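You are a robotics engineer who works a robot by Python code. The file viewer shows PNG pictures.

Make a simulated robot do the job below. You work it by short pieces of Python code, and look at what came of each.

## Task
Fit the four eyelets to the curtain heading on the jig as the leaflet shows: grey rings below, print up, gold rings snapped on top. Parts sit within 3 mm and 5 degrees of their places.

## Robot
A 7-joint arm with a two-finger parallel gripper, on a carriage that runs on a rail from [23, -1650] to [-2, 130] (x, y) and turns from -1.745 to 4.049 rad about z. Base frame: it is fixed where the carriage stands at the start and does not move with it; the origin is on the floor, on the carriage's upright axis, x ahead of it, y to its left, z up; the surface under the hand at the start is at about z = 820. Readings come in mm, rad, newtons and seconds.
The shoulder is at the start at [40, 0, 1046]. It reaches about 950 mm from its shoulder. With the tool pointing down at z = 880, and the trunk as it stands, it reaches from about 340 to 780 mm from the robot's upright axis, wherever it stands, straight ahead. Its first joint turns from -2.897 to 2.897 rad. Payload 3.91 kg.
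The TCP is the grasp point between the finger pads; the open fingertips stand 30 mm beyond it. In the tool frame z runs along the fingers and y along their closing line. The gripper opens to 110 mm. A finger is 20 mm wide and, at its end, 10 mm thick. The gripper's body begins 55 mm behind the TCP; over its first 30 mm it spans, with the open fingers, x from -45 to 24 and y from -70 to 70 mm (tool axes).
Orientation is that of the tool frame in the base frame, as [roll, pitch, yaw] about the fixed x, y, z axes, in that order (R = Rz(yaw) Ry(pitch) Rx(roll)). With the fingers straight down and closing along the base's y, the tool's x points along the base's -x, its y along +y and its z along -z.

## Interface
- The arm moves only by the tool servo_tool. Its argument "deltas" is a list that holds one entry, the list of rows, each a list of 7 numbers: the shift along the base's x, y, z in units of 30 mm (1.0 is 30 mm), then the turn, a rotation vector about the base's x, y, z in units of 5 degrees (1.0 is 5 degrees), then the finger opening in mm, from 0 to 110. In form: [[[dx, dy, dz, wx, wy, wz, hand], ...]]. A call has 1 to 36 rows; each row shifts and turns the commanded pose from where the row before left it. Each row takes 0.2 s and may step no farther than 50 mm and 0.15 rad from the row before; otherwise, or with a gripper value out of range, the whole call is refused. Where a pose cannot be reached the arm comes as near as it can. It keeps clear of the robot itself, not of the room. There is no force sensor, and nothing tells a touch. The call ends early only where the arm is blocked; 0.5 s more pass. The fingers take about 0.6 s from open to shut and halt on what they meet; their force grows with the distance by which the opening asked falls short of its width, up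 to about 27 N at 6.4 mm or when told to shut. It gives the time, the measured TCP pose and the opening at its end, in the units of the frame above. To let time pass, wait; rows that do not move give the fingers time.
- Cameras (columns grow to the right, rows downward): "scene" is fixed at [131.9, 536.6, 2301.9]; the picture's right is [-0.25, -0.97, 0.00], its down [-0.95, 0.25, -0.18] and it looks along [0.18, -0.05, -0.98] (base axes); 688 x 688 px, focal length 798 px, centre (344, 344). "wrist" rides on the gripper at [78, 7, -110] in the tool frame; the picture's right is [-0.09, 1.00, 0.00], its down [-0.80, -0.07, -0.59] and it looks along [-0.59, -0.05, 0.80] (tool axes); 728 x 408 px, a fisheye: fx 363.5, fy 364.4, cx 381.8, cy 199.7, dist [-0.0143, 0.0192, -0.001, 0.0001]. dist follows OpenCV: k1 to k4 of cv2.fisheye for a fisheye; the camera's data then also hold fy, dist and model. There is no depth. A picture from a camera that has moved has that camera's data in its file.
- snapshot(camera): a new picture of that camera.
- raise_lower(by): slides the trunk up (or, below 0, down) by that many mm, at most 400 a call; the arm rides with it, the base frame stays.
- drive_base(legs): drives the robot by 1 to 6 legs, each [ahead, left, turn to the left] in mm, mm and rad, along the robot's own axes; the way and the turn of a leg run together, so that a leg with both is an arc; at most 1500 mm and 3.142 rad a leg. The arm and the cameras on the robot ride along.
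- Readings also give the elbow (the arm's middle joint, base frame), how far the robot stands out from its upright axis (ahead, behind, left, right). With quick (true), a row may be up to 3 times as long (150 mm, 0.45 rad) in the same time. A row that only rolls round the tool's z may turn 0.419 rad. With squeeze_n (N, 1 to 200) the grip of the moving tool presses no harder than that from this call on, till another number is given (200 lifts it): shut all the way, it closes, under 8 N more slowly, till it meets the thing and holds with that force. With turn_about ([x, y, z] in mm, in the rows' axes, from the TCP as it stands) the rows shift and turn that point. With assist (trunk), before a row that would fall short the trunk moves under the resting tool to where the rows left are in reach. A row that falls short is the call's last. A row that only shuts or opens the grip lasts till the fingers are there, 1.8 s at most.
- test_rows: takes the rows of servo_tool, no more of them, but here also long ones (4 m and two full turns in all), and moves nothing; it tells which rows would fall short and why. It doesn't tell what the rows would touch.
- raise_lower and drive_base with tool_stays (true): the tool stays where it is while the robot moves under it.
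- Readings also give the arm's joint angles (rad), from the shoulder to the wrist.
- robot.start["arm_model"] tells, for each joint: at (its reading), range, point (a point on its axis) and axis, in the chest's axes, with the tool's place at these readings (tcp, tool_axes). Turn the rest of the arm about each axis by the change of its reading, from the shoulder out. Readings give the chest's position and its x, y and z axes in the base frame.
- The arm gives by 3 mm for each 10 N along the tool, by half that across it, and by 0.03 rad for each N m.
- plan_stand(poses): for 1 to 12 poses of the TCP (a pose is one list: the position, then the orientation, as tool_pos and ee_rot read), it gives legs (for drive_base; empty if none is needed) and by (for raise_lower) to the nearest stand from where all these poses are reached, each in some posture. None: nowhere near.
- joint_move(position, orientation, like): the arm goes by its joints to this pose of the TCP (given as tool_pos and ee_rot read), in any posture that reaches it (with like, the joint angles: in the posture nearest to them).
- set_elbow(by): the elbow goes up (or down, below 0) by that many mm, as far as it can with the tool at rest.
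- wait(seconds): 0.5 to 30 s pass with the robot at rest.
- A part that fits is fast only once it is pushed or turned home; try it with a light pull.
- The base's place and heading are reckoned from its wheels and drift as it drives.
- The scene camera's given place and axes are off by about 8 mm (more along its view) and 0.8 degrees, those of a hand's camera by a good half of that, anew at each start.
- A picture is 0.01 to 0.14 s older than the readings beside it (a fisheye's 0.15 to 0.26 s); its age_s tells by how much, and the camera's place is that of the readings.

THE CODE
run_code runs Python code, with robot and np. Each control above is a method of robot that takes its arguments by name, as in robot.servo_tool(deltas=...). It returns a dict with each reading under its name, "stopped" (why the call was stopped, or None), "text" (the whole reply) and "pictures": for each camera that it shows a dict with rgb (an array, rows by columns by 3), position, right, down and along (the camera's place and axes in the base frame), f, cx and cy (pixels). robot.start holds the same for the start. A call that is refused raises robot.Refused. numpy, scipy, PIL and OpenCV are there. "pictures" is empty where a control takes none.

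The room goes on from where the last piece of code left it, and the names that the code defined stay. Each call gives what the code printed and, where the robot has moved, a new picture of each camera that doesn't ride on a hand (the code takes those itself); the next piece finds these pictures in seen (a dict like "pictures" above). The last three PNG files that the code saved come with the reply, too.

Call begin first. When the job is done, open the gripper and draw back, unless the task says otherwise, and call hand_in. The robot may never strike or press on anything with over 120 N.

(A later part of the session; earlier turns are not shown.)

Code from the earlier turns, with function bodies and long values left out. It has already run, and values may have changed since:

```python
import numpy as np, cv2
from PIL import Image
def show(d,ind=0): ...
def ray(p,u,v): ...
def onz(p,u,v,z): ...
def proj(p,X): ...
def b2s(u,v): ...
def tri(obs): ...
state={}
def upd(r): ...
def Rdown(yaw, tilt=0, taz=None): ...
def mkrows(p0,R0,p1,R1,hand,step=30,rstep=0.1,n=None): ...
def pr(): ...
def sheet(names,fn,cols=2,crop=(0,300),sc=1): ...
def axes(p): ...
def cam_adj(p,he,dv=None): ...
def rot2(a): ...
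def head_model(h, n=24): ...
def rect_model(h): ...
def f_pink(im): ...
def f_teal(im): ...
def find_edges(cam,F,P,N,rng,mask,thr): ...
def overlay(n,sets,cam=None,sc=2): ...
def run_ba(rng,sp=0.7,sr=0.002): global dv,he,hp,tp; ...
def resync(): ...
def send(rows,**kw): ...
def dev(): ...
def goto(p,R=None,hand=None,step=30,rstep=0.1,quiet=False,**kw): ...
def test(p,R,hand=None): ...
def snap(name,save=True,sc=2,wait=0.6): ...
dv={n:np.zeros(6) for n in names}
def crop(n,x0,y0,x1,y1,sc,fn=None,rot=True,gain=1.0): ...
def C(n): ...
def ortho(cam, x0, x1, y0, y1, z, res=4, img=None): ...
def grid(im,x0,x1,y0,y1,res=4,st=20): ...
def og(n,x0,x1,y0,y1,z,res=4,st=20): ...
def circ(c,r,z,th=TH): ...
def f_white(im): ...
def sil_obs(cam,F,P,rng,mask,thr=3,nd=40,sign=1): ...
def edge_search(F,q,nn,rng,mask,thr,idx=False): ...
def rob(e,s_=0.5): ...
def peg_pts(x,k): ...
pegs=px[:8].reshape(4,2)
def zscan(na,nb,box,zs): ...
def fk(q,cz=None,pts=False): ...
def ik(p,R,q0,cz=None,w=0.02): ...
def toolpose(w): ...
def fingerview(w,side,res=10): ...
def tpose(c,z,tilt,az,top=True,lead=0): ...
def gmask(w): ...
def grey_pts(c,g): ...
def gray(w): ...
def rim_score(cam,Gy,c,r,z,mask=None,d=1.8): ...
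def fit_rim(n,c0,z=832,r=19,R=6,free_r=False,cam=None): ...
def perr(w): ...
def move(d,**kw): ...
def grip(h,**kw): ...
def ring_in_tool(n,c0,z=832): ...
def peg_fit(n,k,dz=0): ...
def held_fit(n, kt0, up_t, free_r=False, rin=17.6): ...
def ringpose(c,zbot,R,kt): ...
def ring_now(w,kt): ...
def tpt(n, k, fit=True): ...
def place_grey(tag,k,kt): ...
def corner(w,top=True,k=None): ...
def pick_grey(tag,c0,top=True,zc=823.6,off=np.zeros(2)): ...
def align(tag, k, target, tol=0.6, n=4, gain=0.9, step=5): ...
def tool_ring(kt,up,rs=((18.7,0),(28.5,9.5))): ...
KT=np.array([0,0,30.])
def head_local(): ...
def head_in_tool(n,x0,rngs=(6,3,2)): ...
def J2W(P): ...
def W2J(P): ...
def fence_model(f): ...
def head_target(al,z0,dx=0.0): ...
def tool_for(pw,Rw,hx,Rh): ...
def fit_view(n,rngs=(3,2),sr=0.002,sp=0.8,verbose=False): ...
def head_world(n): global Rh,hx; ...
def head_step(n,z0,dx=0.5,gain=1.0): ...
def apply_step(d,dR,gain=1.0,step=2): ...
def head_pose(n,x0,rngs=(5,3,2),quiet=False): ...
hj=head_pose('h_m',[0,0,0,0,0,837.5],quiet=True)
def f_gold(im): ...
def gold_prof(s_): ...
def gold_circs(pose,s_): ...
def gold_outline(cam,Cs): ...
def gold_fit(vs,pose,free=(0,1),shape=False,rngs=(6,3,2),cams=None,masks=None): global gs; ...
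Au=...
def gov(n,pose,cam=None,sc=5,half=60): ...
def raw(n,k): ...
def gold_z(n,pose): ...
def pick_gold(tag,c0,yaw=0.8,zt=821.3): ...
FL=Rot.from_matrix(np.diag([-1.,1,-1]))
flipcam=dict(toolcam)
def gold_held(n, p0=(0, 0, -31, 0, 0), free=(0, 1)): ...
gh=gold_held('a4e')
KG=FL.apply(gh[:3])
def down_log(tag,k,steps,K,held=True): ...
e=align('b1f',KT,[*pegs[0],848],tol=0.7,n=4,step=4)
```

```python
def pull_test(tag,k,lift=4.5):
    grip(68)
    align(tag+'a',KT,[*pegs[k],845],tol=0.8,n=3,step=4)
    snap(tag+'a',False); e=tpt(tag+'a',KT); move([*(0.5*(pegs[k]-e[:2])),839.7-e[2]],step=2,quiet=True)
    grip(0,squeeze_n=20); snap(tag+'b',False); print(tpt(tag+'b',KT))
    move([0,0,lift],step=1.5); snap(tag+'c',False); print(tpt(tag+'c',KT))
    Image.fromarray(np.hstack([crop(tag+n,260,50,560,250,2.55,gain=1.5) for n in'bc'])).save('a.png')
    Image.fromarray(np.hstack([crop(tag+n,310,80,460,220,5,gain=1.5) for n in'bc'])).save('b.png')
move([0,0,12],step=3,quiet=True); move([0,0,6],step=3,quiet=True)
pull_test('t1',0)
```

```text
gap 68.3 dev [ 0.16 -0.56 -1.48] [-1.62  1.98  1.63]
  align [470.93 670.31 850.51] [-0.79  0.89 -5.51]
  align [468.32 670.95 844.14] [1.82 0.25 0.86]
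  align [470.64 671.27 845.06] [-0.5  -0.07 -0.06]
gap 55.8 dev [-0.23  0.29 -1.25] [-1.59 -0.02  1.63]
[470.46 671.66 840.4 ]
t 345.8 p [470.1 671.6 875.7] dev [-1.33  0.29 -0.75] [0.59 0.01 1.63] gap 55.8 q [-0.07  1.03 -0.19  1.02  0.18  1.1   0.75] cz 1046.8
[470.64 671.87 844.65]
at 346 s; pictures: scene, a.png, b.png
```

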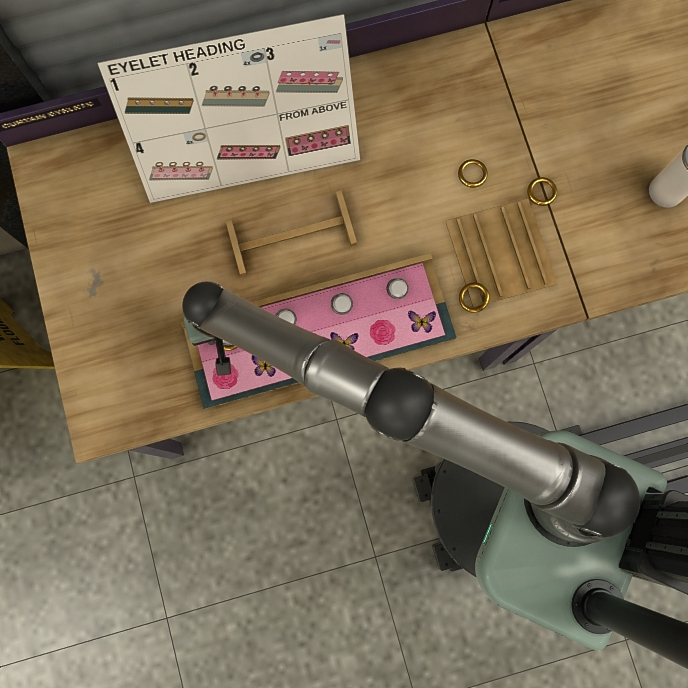

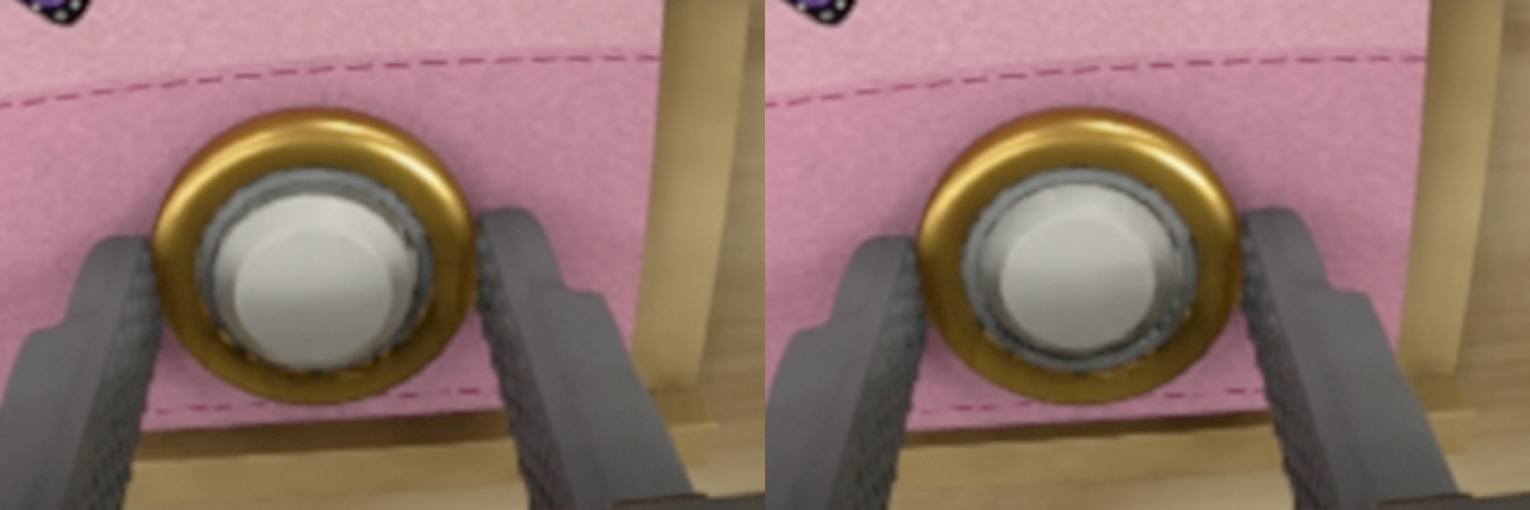

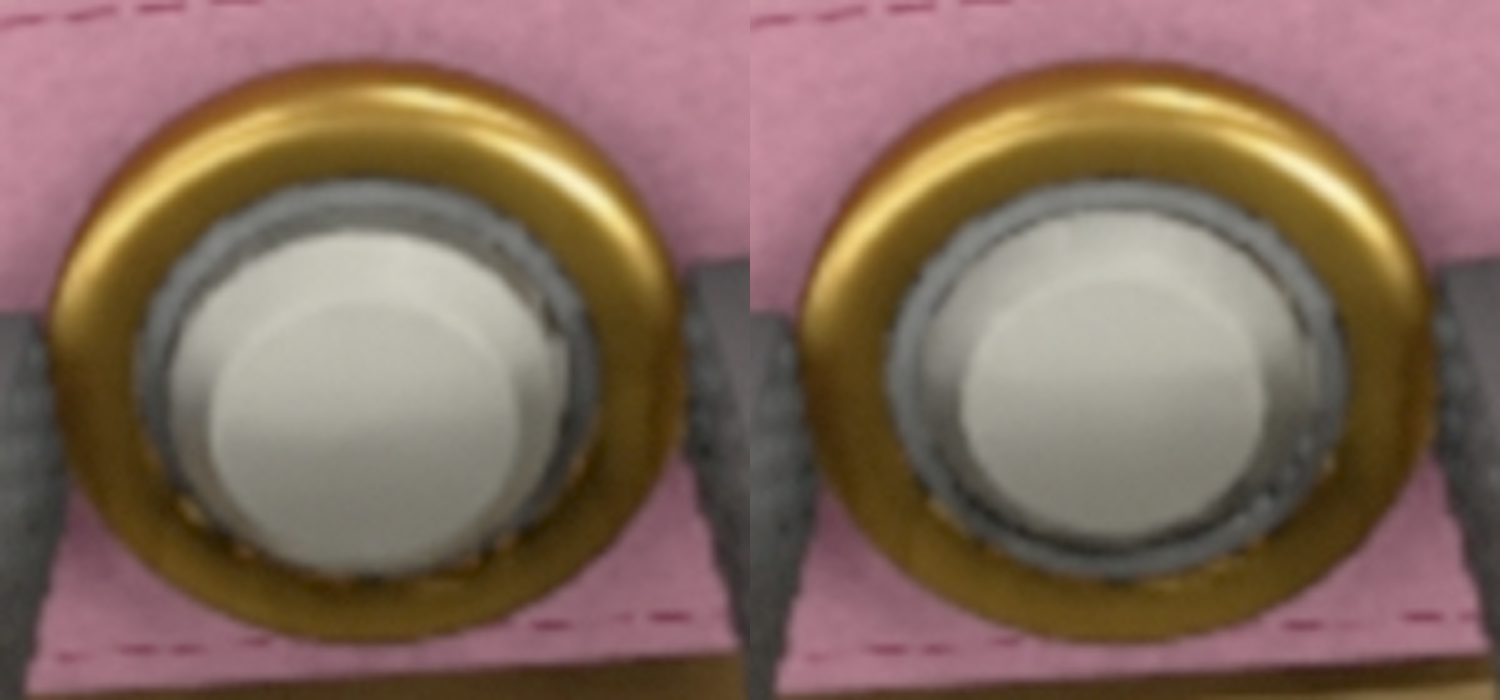

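```python
move([0,0,-6.5],step=1.5); snap('t1d',False); print(tpt('t1d',KT))
move([0,0,1.5],quiet=True); grip(68); move([0,0,20],step=6,quiet=True); move([0,-60,50],quiet=True); snap('t1e',False)
head_pose('t1e',hj)
goto([*Au[1][:2],930],Rdown(0.8),quiet=True)
g=pick_gold('a1',Au[1])
grip(0,squeeze_n=20); snap('a1d',False); gh0=gold_held('a1d')
assert 53<state['gap']<58
move([0,0,12],step=5,quiet=True); move([0,0,45],step=15); snap('a1e',False); gh=gold_held('a1e'); gold_held('a1e',gh,(0,1,2,4))
Image.fromarray(np.hstack([gov('a1d',gh0,flipcam,5,75),gov('a1e',gh,flipcam,5,75)])).save('a.png')
```

```text
t 347.5 p [470.9 671.4 870.7] dev [-0.53  0.09  0.75] [-1.59 -0.02  1.63] gap 55.8 q [-0.06  1.04 -0.19  1.02  0.18  1.1   0.75] cz 1046.9
[470.7  671.36 840.21]
gap 68.3 dev [ 0.87  1.29 -1.75] [-1.59 -0.02  1.63]
   view 84 12 [35, 28, 21, 18] [ 0.91 -2.43 -0.77] [-0.12  0.64  0.74] rms 0.46
t1e heading on jig: rot deg [ 0.03 -0.41  0.19] pos [  1.11   0.48 838.35] 116 rms 0.43
   gold [667.03 133.35 820.  ] [0. 0.]  [96] rms 0.80
[663.48 132.76 836.82]
   gold [666.06 132.4  820.  ] [0. 0.]  [95] rms 0.83
[667.84 132.69 827.27]
   gold [665.9  132.43 820.43] [0. 0.]  [95] rms 0.83
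   gold [666.84 132.61 820.  ] [0. 0.]  [81] rms 0.87
[668.33 133.   818.91] (array([-0.43, -0.4 , -0.1 ]), array([0.59, 0.01, 1.63]))
   gold [667.47 132.6  818.54] [0. 0.]  [95] rms 0.84
gap 56.2 dev [-0.43 -0.4  -0.1 ] [0.59 0.01 1.63]
   gold [ -0.69  -0.05 -31.  ] [0. 0.]  [96] rms 0.89
t 366.9 p [667.2 132.5 906.8] dev [-1.43 -0.6  -1.4 ] [0.59 0.01 1.63] gap 56.2 q [ 0.79  0.88 -0.23  1.23  0.2   1.05 -0.17] cz 1046.8
   gold [ -0.69  -0.09 -31.  ] [0. 0.]  [91] rms 0.91
   gold [ -0.8   -0.09 -30.97] [0.   0.86]  [91] rms 0.90
at 368 s; pictures: scene, a.png
```

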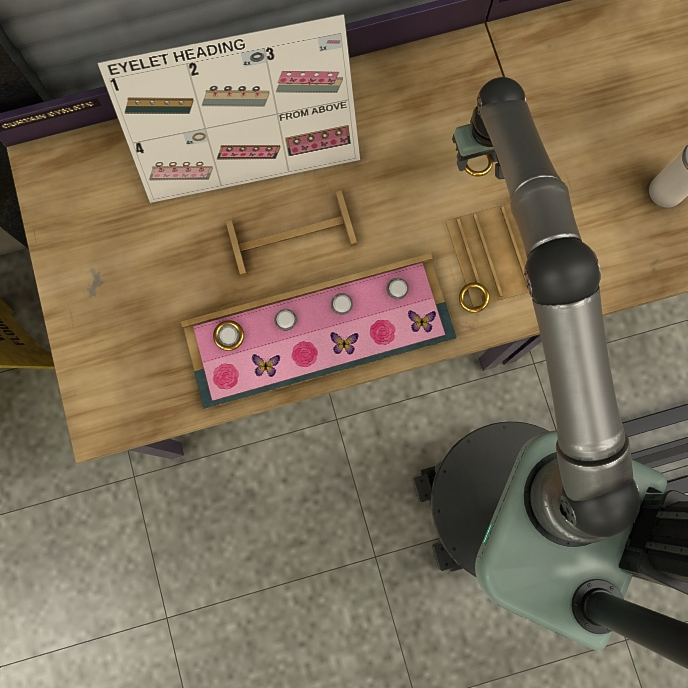

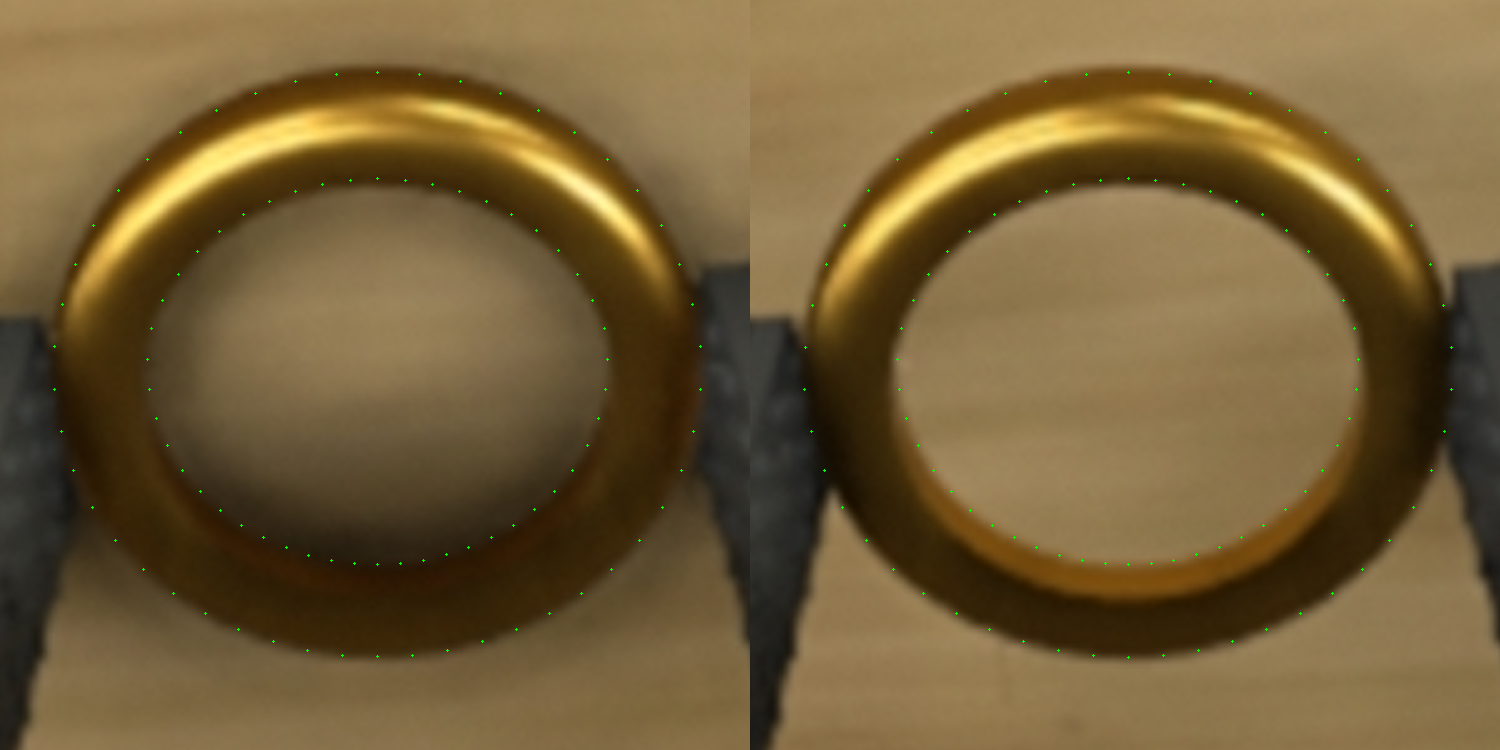

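```python
def set_gold(tag,k,KG):
    goto([*pegs[k],912],Rdown(0.8),quiet=True); goto([*pegs[k],888],step=10,quiet=True)
    e=align(tag+'b',KG,[*pegs[k],847],tol=0.5,n=6,step=4,gain=0.75)
    move([*(0.5*(pegs[k]-e[:2])),842.3-e[2]],step=1.5,quiet=True); snap(tag+'c',False); e=tpt(tag+'c',KG); print(e,e[:2]-pegs[k]); gold_held(tag+'c',gh,(0,1,2,4))
    Image.fromarray(np.hstack([crop(tag+n,300,75,470,225,4.5,gain=1.5) for n in'bc'])).save('a.png')
    return e
KG=FL.apply(gh[:3]); KG[1]=0
e=set_gold('b2',1,KG)
```

```text
align [469.29 561.1  855.06] [ 2.41 -0.   -8.06]
  align [471.45 561.05 847.41] [ 0.25  0.05 -0.41]
[470.91 560.38 843.36] [-0.79 -0.72]
   gold [ -1.33  -0.03 -30.17] [0.   3.08]  [84] rms 0.98
at 376 s; pictures: scene, a.png
```

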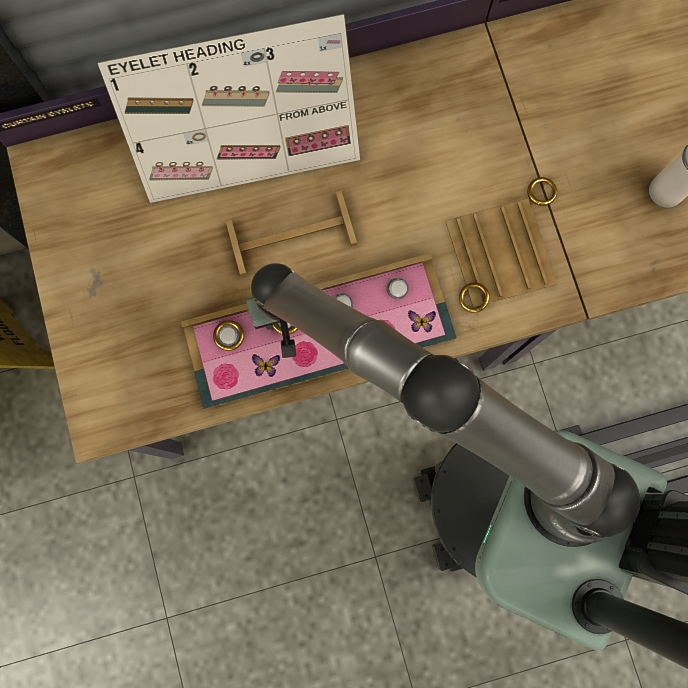

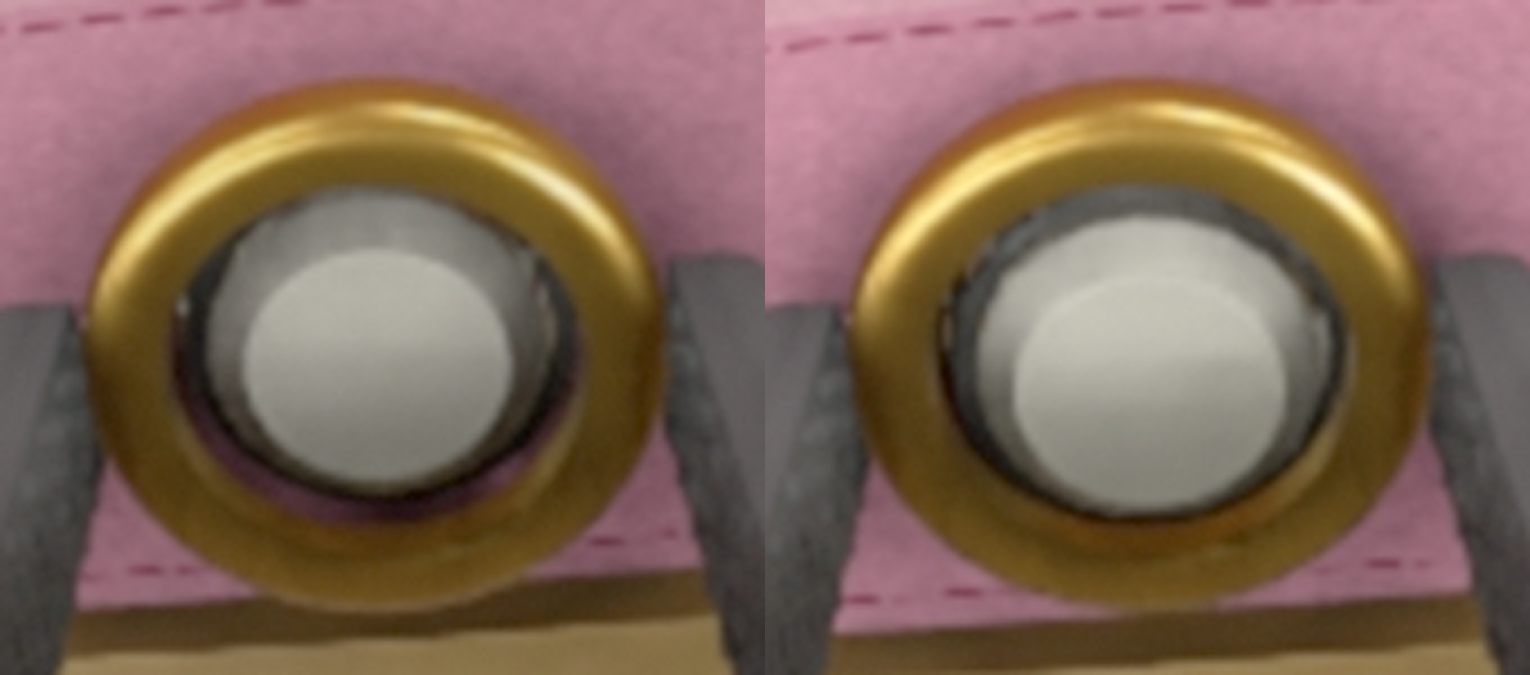

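```python
move([0.8,0.7,0.5],quiet=True); snap('b2x',False); e=tpt('b2x',KG); print(e,e[:2]-pegs[1])
down_log('b2d',1,[2,2],KG)
Image.fromarray(np.hstack([crop(n,300,75,470,225,3,gain=1.5) for n in('b2x','b2d0','b2d1')])).save('a.png')
```

```text
[471.09 561.39 842.55] [-0.61  0.29]
cmd 842.33 cam 840.09 xy [0.39 0.02] dev [-0.93 -0.02 -1.93] [-0.42  0.99  1.63] 56.2
   gold [ -1.18  -0.05 -29.98] [0. 0.]  [92] rms 0.81
cmd 840.33 cam 837.7 xy [ 0.52 -0.02] dev [-1.43 -0.22 -2.53] [-0.44  1.99  1.63] 56.2
   gold [ -0.65  -0.04 -30.95] [0. 0.]  [74] rms 0.76
at 380 s; pictures: scene, a.png
```

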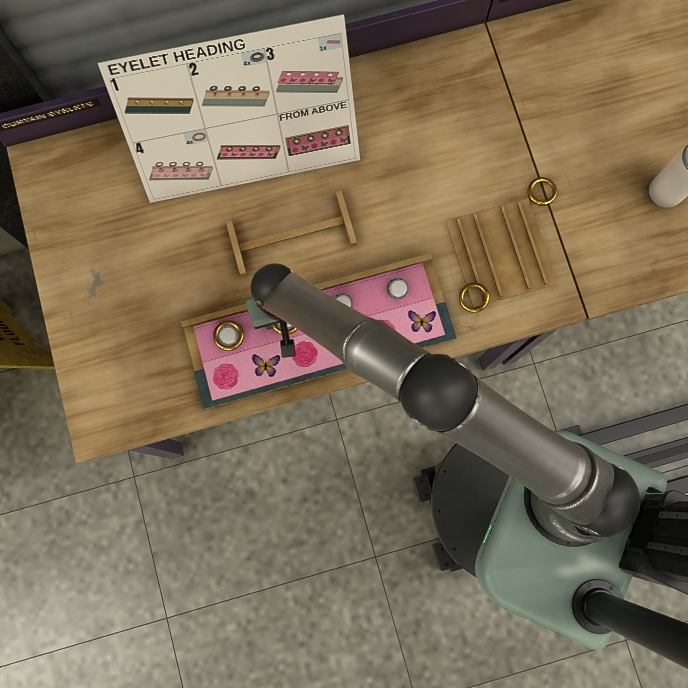

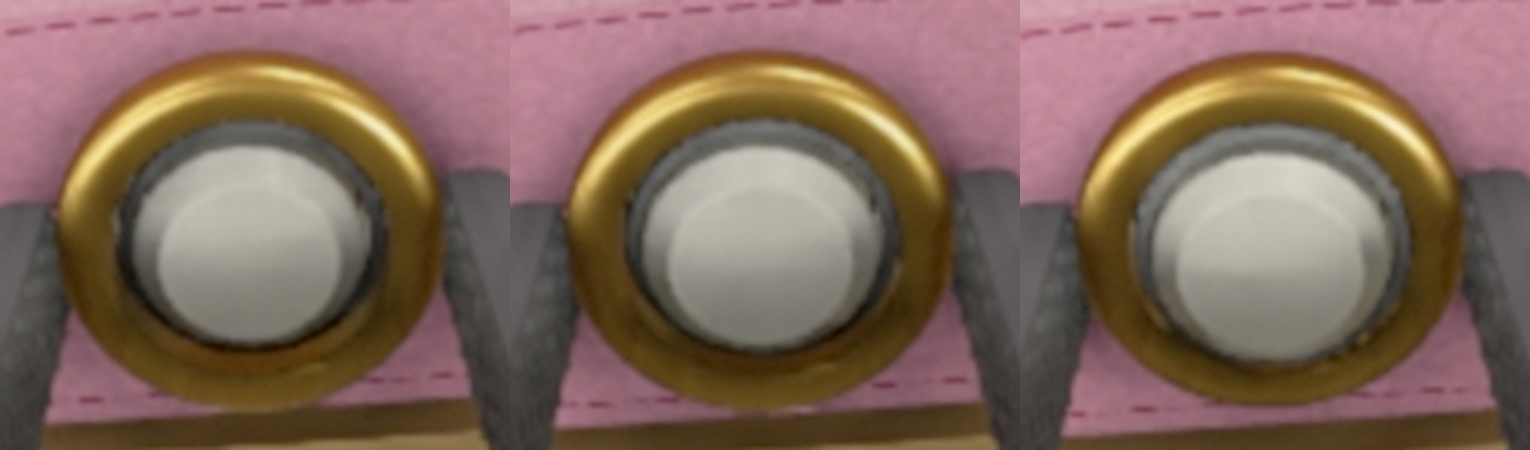

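```python
def press_gold(tag,k):
    grip(68); move([0,0,16],step=6,quiet=True); snap(tag+'e',False)
    dv[tag+'e']=fit_view(tag+'e'); gold_fit([tag+'e'],[*pegs[k],838,0,0],(0,1,2),rngs=(3,2))
    grip(43)
    e=align(tag+'f',KT,[*pegs[k],848],tol=0.7,n=5,step=4,gain=0.75)
    down_log(tag+'g',k,[e[2]-845,6,6],KT,held=False)
    move([0,0,12],step=3,quiet=True); move([0,0,5],step=3,quiet=True)
    Image.fromarray(np.hstack([crop(tag+n,300,75,470,225,3,gain=1.5) for n in('e','g0','g2')])).save('c.png')
press_gold('b2',1)
pull_test('t2',1,lift=3.5)
```

```text
gap 68.1 dev [-1.43 -0.22 -2.53] [-0.44  1.99  1.63]
   gold [472.46 561.03 836.93] [0. 0.]  [77] rms 0.68
gap 43.2 dev [-2.23 -0.12 -3.13] [-0.44  1.99  1.63]
  align [472.73 561.2  855.01] [-1.02 -0.11 -7.01]
  align [471.57 560.58 848.06] [ 0.13  0.52 -0.06]
cmd 847.27 cam 845.31 xy [ 0.45 -0.66] dev [-1.76 -0.94 -1.27] [-0.44  1.99  1.63] 43.2
cmd 841.27 cam 845.43 xy [ 0.45 -0.28] dev [-1.76 -0.64  4.83] [ 1.61 -0.98  1.63] 43.2
cmd 835.27 cam 845.29 xy [ 0.58 -0.21] dev [-1.66 -0.54 10.73] [ 1.61 -0.98  1.63] 43.2
gap 68.0 dev [-0.26 -0.74 -1.27] [-0.44  1.99  1.63]
  align [472.25 560.41 850.57] [-0.55  0.68 -5.57]
  align [472.24 561.65 844.88] [-0.54 -0.55  0.12]
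gap 55.9 dev [ 0.31 -1.09 -1.42] [-0.44  1.99  1.63]
[472.15 560.76 839.98]
t 399.9 p [472.8 560.5 873.4] dev [-0.09 -1.59 -1.62] [-0.42  0.99  1.63] gap 55.9 q [ 0.01  0.83 -0.22  1.45  0.21  0.89  0.58] cz 1046.2
[471.8  561.35 842.99]
at 401 s; pictures: scene, c.png, a.png, b.png
```

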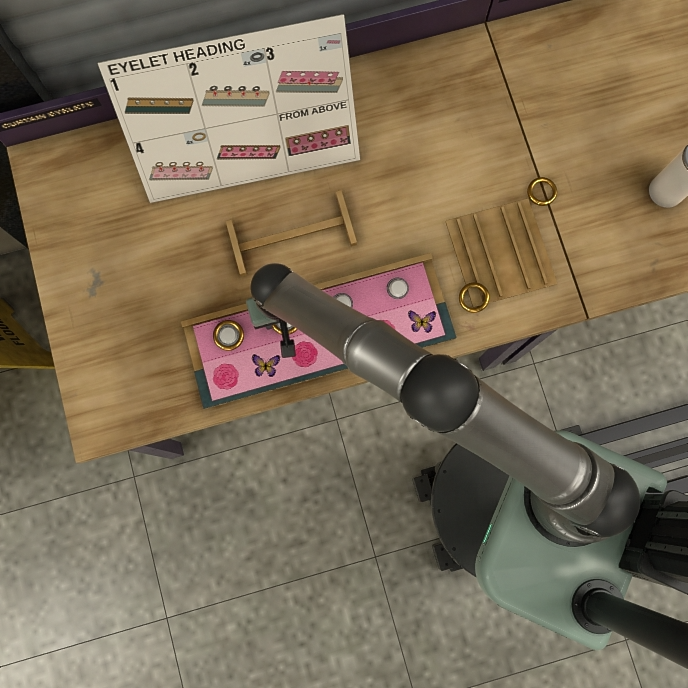

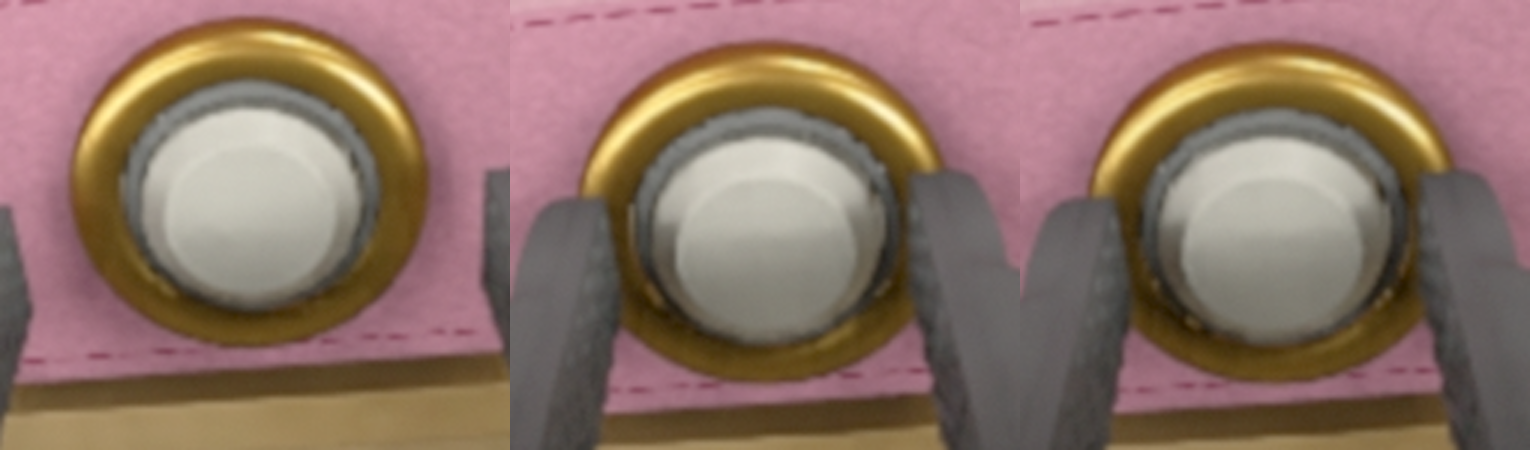

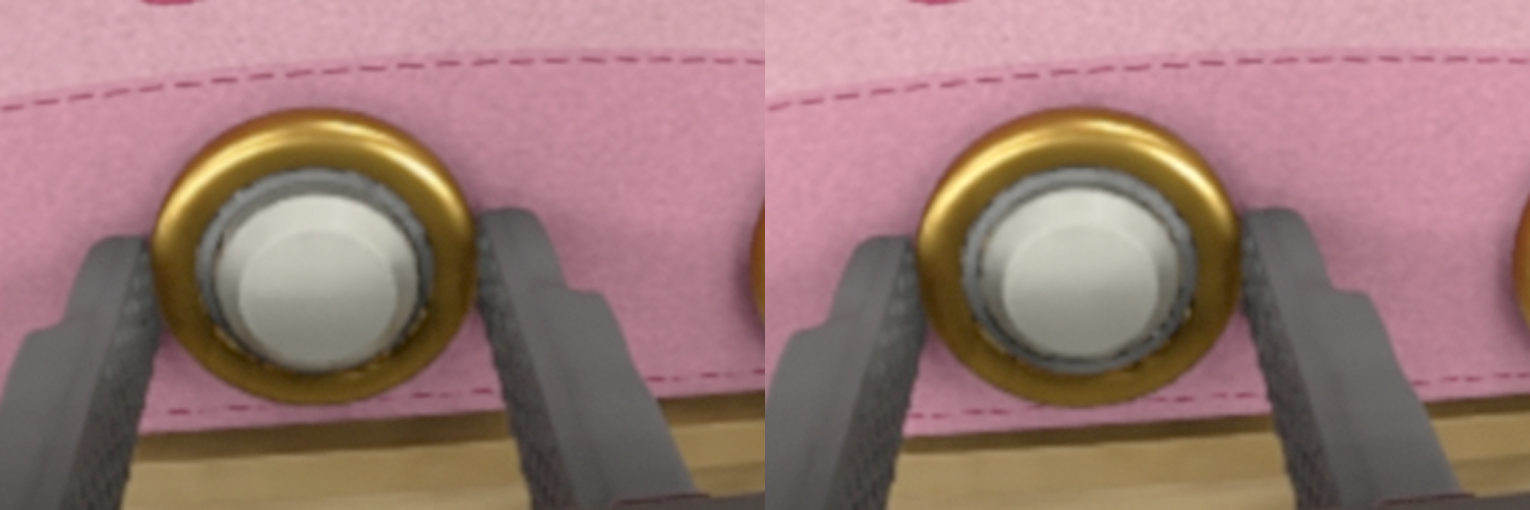

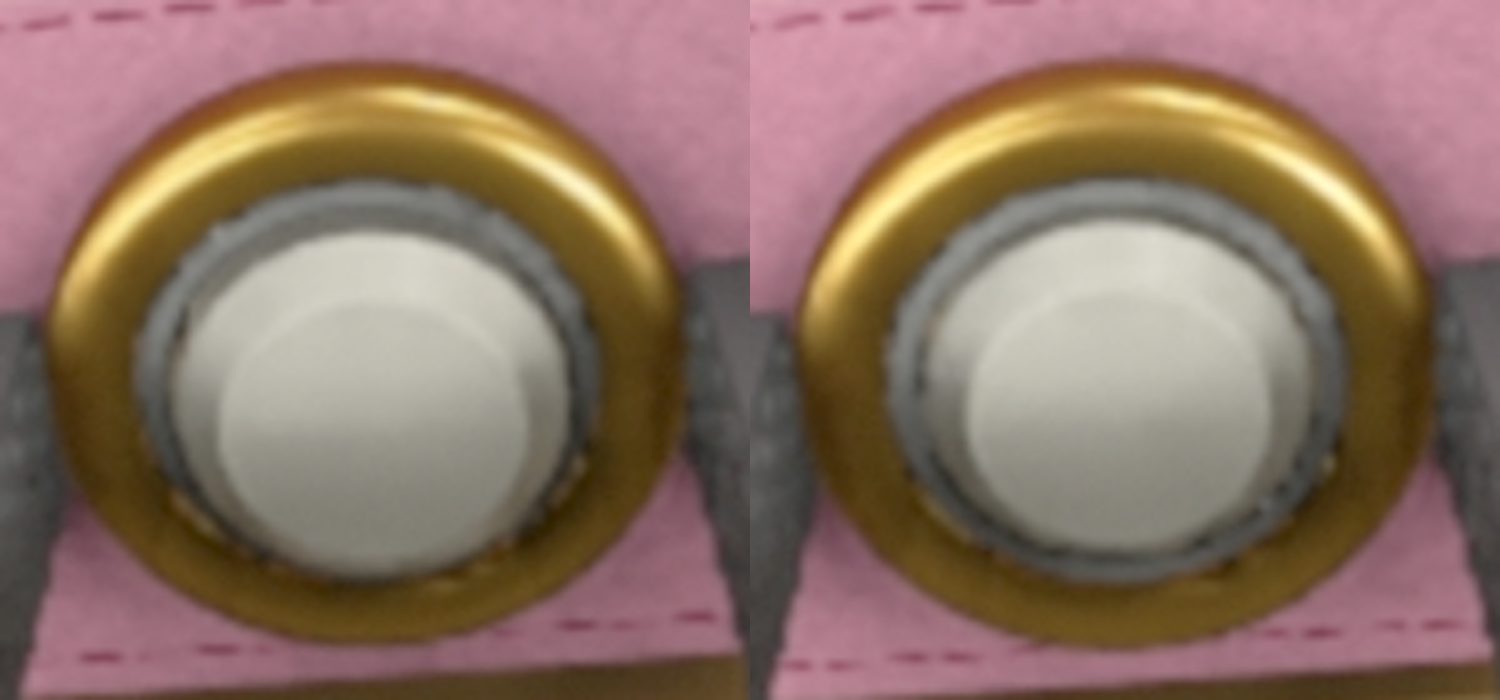

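```python
def reseat(tag,lift):
    move([0,0,-lift-2],step=1.5,quiet=True); snap(tag+'d',False); print(tpt(tag+'d',KT))
    move([0,0,1.5],quiet=True); grip(68); move([0,0,20],step=6,quiet=True); move([0,-30,50],quiet=True); snap(tag+'e',False)
    head_pose(tag+'e',hj)
reseat('t2',3.5)
goto([*Au[2][:2],930],Rdown(0.8),hand=78); snap('a2z',False)
Image.fromarray(og('a2z',540,650,-60,100,822,6,10)).save('a.png')
```

```text
[472.37 561.67 839.91]
gap 67.9 dev [ 0.11  0.21 -2.12] [-0.42  0.99  1.63]
   view 83 18 [37, 36, 24, 21] [-0.77 -1.15 -0.64] [-0.04 -0.09 -0.6 ] rms 0.48
t2e heading on jig: rot deg [-0.01 -0.21  0.2 ] pos [  0.86   0.61 838.31] 93 rms 0.38
t 410.2 p [598.6  10.4 928.1] dev [ 3.73 -1.46 -1.9 ] [1.56 2.02 1.63] gap 77.9 q [ 0.94  0.73 -0.29  1.47  0.23  0.98 -0.43] cz 1046.2
at 411 s; pictures: scene, a.png
```

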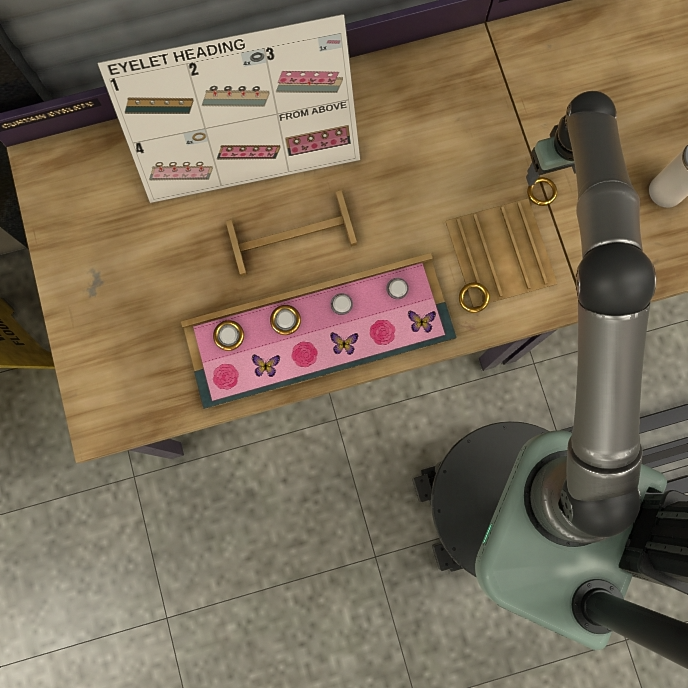

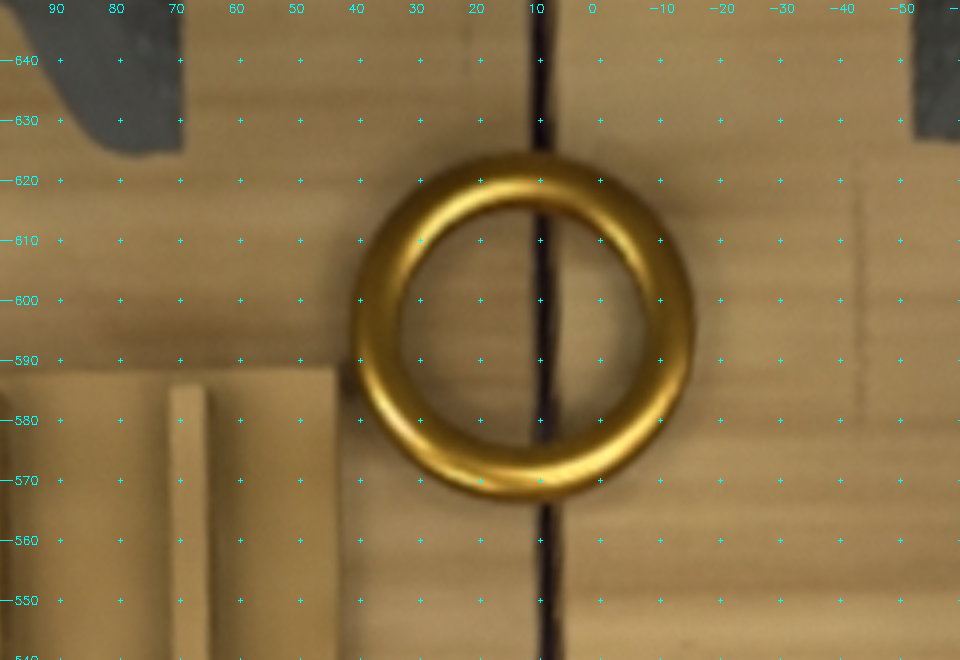

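```python
g=pick_gold('a2',Au[2],yaw=-45,zt=821.6)
grip(0,squeeze_n=20); snap('a2d',False); gh0=gold_held('a2d')
assert 53<state['gap']<58
move([2,-2,12],step=5,quiet=True); move([0,0,50],step=15); snap('a2e',False); gh=gold_held('a2e'); gold_held('a2e',gh,(0,1,2,4))
Image.fromarray(np.hstack([gov('a2d',gh0,flipcam,5,75),gov('a2e',gh,flipcam,5,75)])).save('a.png')
```

```text
gold [596.2   11.03 820.  ] [0. 0.]  [92] rms 0.95
[593.94  13.05 837.91]
   gold [595.56  11.5  820.  ] [0. 0.]  [85] rms 0.89
[596.02   9.33 823.81]
   gold [595.61  11.43 819.72] [0. 0.]  [85] rms 0.90
   gold [595.92  11.11 820.  ] [0. 0.]  [83] rms 0.85
[595.67  10.23 823.08] (array([-0.9 ,  0.44, -2.18]), array([0.99, 1.83, 0.81]))
   gold [595.93  11.09 819.97] [0. 0.]  [84] rms 0.87
gap 55.6 dev [-0.9   0.44 -2.18] [0.99 1.83 0.81]
   gold [ -1.34   0.26 -31.  ] [0. 0.]  [61] rms 0.85
t 422.0 p [598.1   8.2 915.5] dev [-0.7  -1.16 -0.38] [0.99 1.83 0.81] gap 55.6 q [ 0.84  0.78 -0.46  1.48  0.39  0.98  0.27] cz 1046.2
   gold [ -1.16  -0.06 -31.  ] [0. 0.]  [72] rms 0.86
   gold [ -0.3   -0.06 -32.72] [ 0.  -0.5]  [78] rms 0.79
at 423 s; pictures: scene, a.png
```

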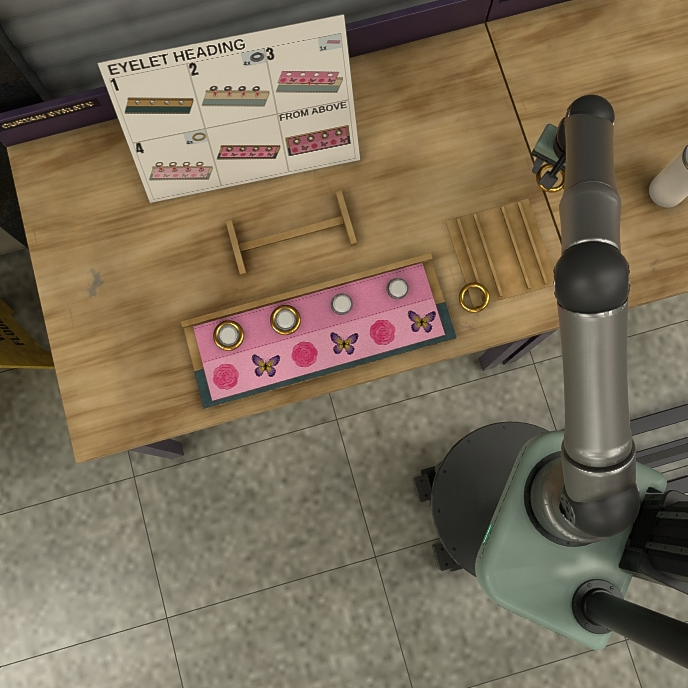

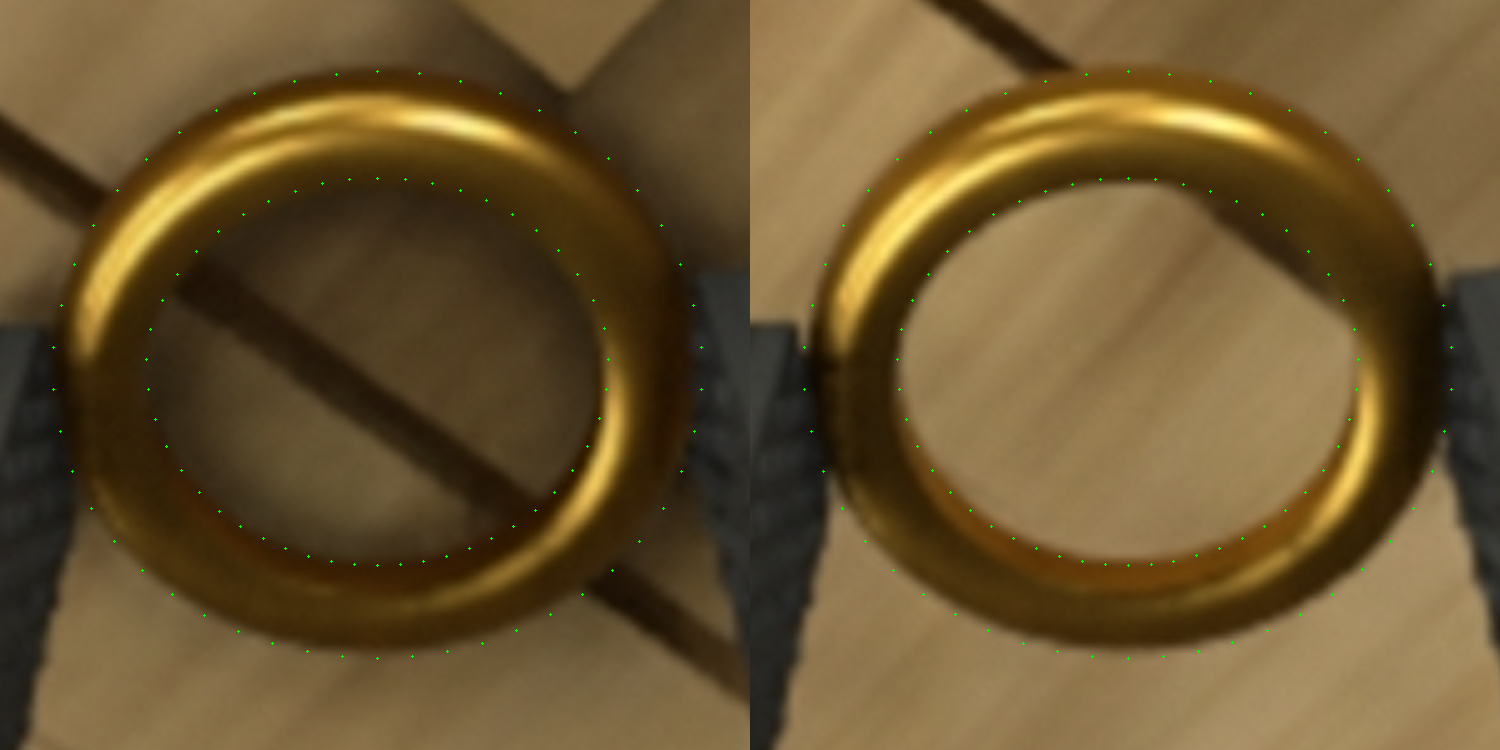

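```python
gh=gold_held('a2e',(0,0,-33,0,0)); KG=FL.apply(gh[:3]); KG[1]=0; print(KG)
move([0,0,0],quiet=True)
e=set_gold('b3',2,KG)
```

```text
gold [ -0.23  -0.08 -33.  ] [0. 0.]  [90] rms 0.95
[ 0.23  0.   33.  ]
  align [472.21 451.72 853.24] [ 0.91 -0.74 -6.24]
  align [473.04 450.24 847.5 ] [ 0.07  0.74 -0.5 ]
  align [473.05 450.26 847.51] [ 0.06  0.72 -0.51]
  align [473.3  451.14 846.5 ] [-0.18 -0.16  0.5 ]
[472.2  451.42 843.32] [-0.92  0.44]
   gold [ -0.75   0.03 -32.66] [0.   0.76]  [78] rms 0.95
at 433 s; pictures: scene, a.png
```

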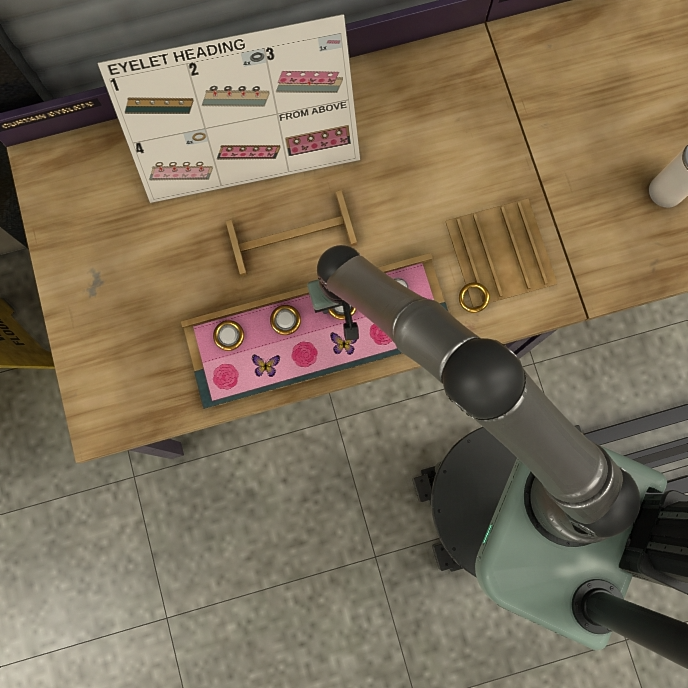

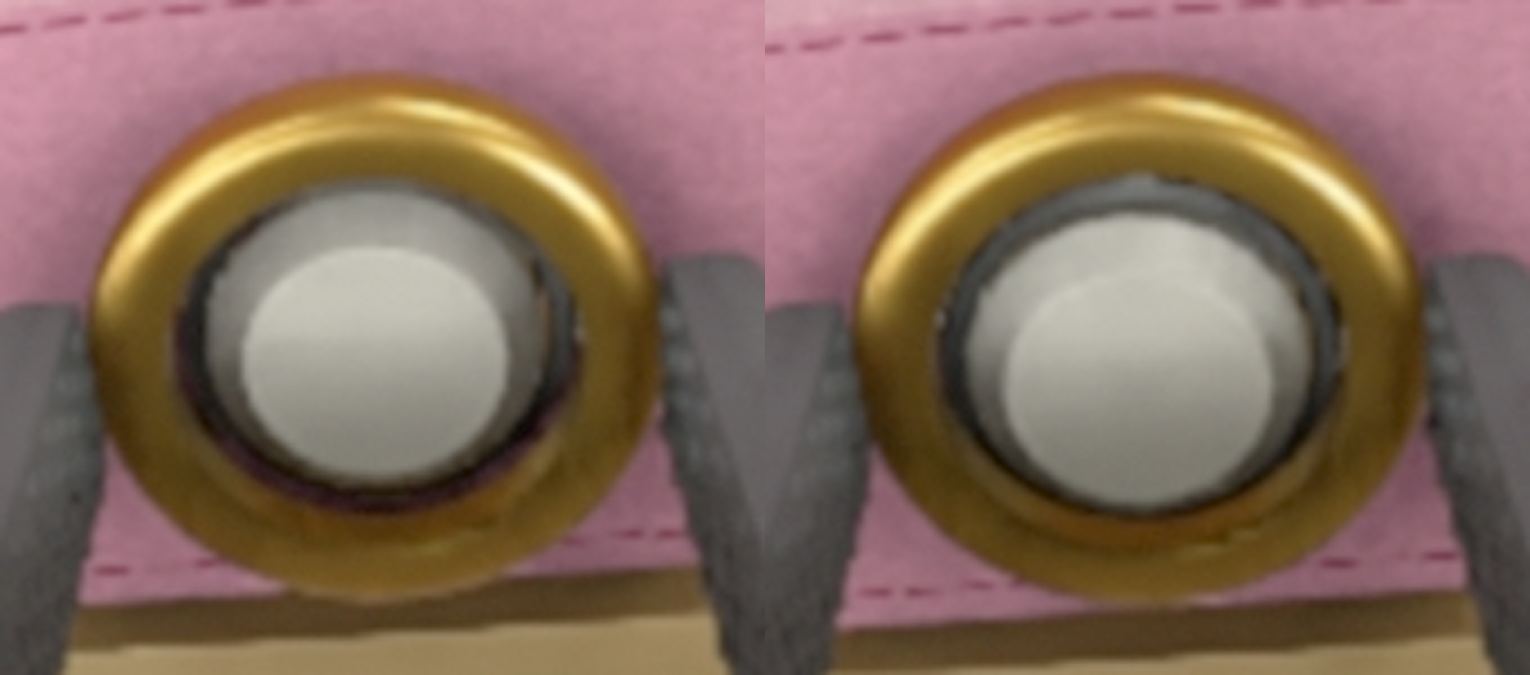

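```python
move([1.1,-0.3,0.4],quiet=True); snap('b3x',False); e=tpt('b3x',KG); print(e,e[:2]-pegs[2])
down_log('b3d',2,[2,2,1.5],KG)
Image.fromarray(np.hstack([crop(n,300,75,470,225,3,gain=1.5) for n in('b3x','b3d0','b3d2')])).save('a.png')
```

```text
[473.55 450.42 841.96] [ 0.43 -0.56]
cmd 841.96 cam 840.19 xy [0.78 0.58] dev [-1.5   0.56 -1.86] [-3.61  0.94  2.63] 55.6
   gold [ -0.72   0.01 -32.27] [0. 0.]  [83] rms 0.83
cmd 839.96 cam 838.27 xy [ 0.54 -0.23] dev [-0.6   0.36 -2.06] [-3.64  2.94  2.64] 55.6
   gold [  0.    -0.03 -33.73] [0. 0.]  [73] rms 0.79
cmd 838.46 cam 838.21 xy [ 0.57 -0.25] dev [-0.6   0.36 -0.66] [-3.64  2.94  2.64] 55.6
   gold [  0.05  -0.02 -33.88] [0. 0.]  [76] rms 0.79
at 438 s; pictures: scene, a.png
```

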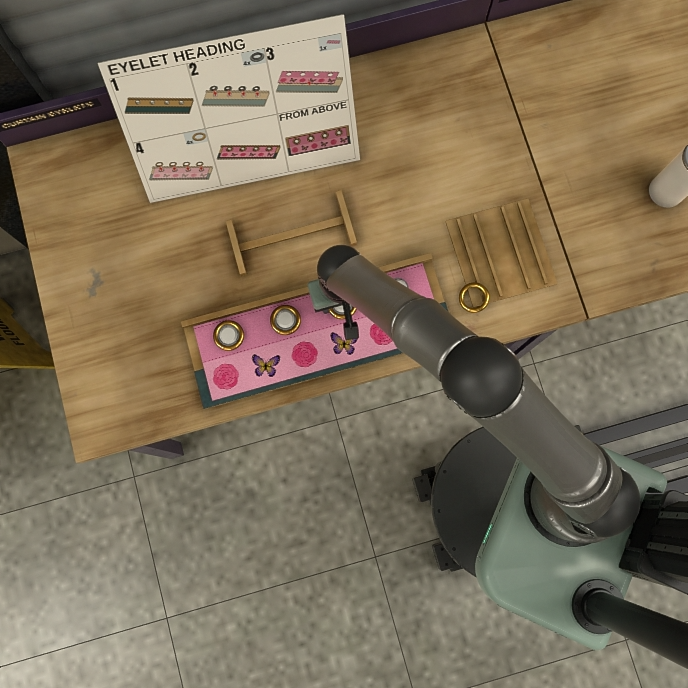

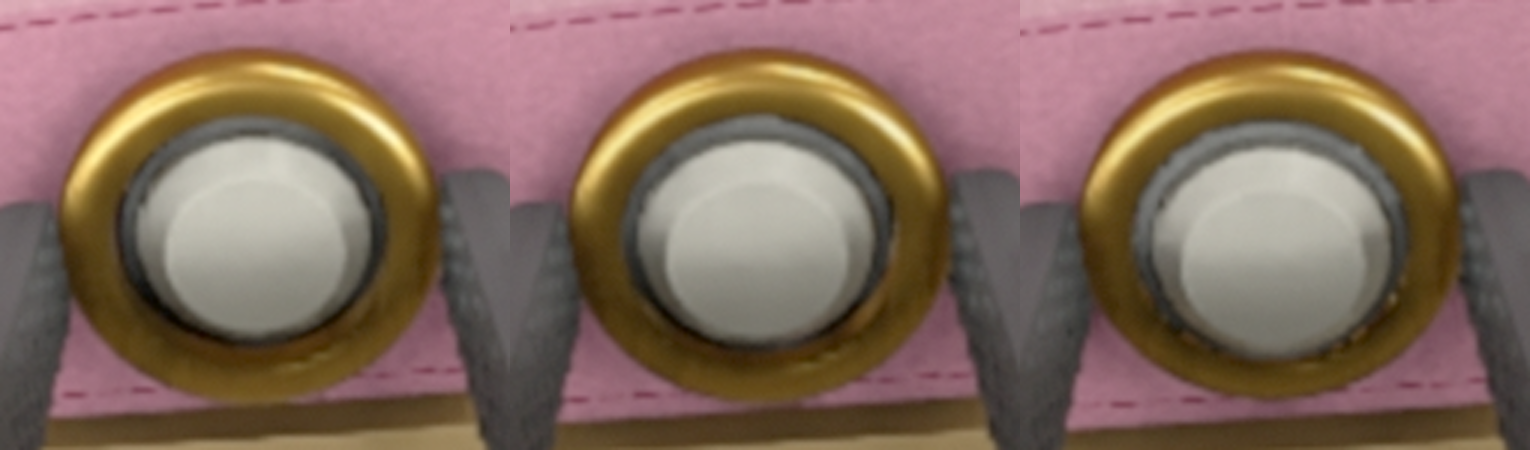

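```python
move([0,0,1],quiet=True)
press_gold('b3',2)
pull_test('t3',2,lift=3.5)
```

```text
gap 68.4 dev [-0.6   0.36 -1.66] [-3.64  2.94  2.64]
   gold [474.12 450.63 836.89] [0. 0.]  [76] rms 0.71
gap 43.6 dev [-1.2  -0.64 -1.06] [-3.64  2.94  2.64]
  align [473.02 449.92 857.96] [ 0.09  1.06 -9.96]
  align [474.1  449.81 848.76] [-0.99  1.17 -0.76]
  align [473.37 450.99 847.82] [-0.26 -0.01  0.18]
cmd 844.92 cam 845.46 xy [-0.4   1.22] dev [-1.33  0.59  0.68] [-3.61  0.94  2.63] 43.5
cmd 838.92 cam 845.32 xy [-0.32  1.28] dev [-1.33  0.59  6.48] [-1.59 -0.02  2.63] 43.5
cmd 832.92 cam 845.19 xy [-0.16  1.39] dev [-1.23  0.69 12.38] [-3.59 -0.05  0.63] 43.5
gap 68.5 dev [-0.43  0.49  0.18] [-3.64  2.95  0.64]
  align [473.49 452.67 848.93] [-0.37 -1.69 -3.93]
  align [473.17 451.56 844.98] [-0.06 -0.59  0.02]
gap 55.5 dev [-0.86  0.72 -2.25] [-3.64  2.94  2.64]
[472.47 451.04 838.96]
t 459.9 p [473.2 450.3 873.2] dev [-0.66 -0.68 -0.95] [-7.62  1.89  0.64] gap 55.5 q [ 0.13  0.69 -0.23  1.72  0.21  0.76  0.41] cz 1047.0
[472.57 451.   843.06]
at 460 s; pictures: scene, c.png, a.png, b.png
```

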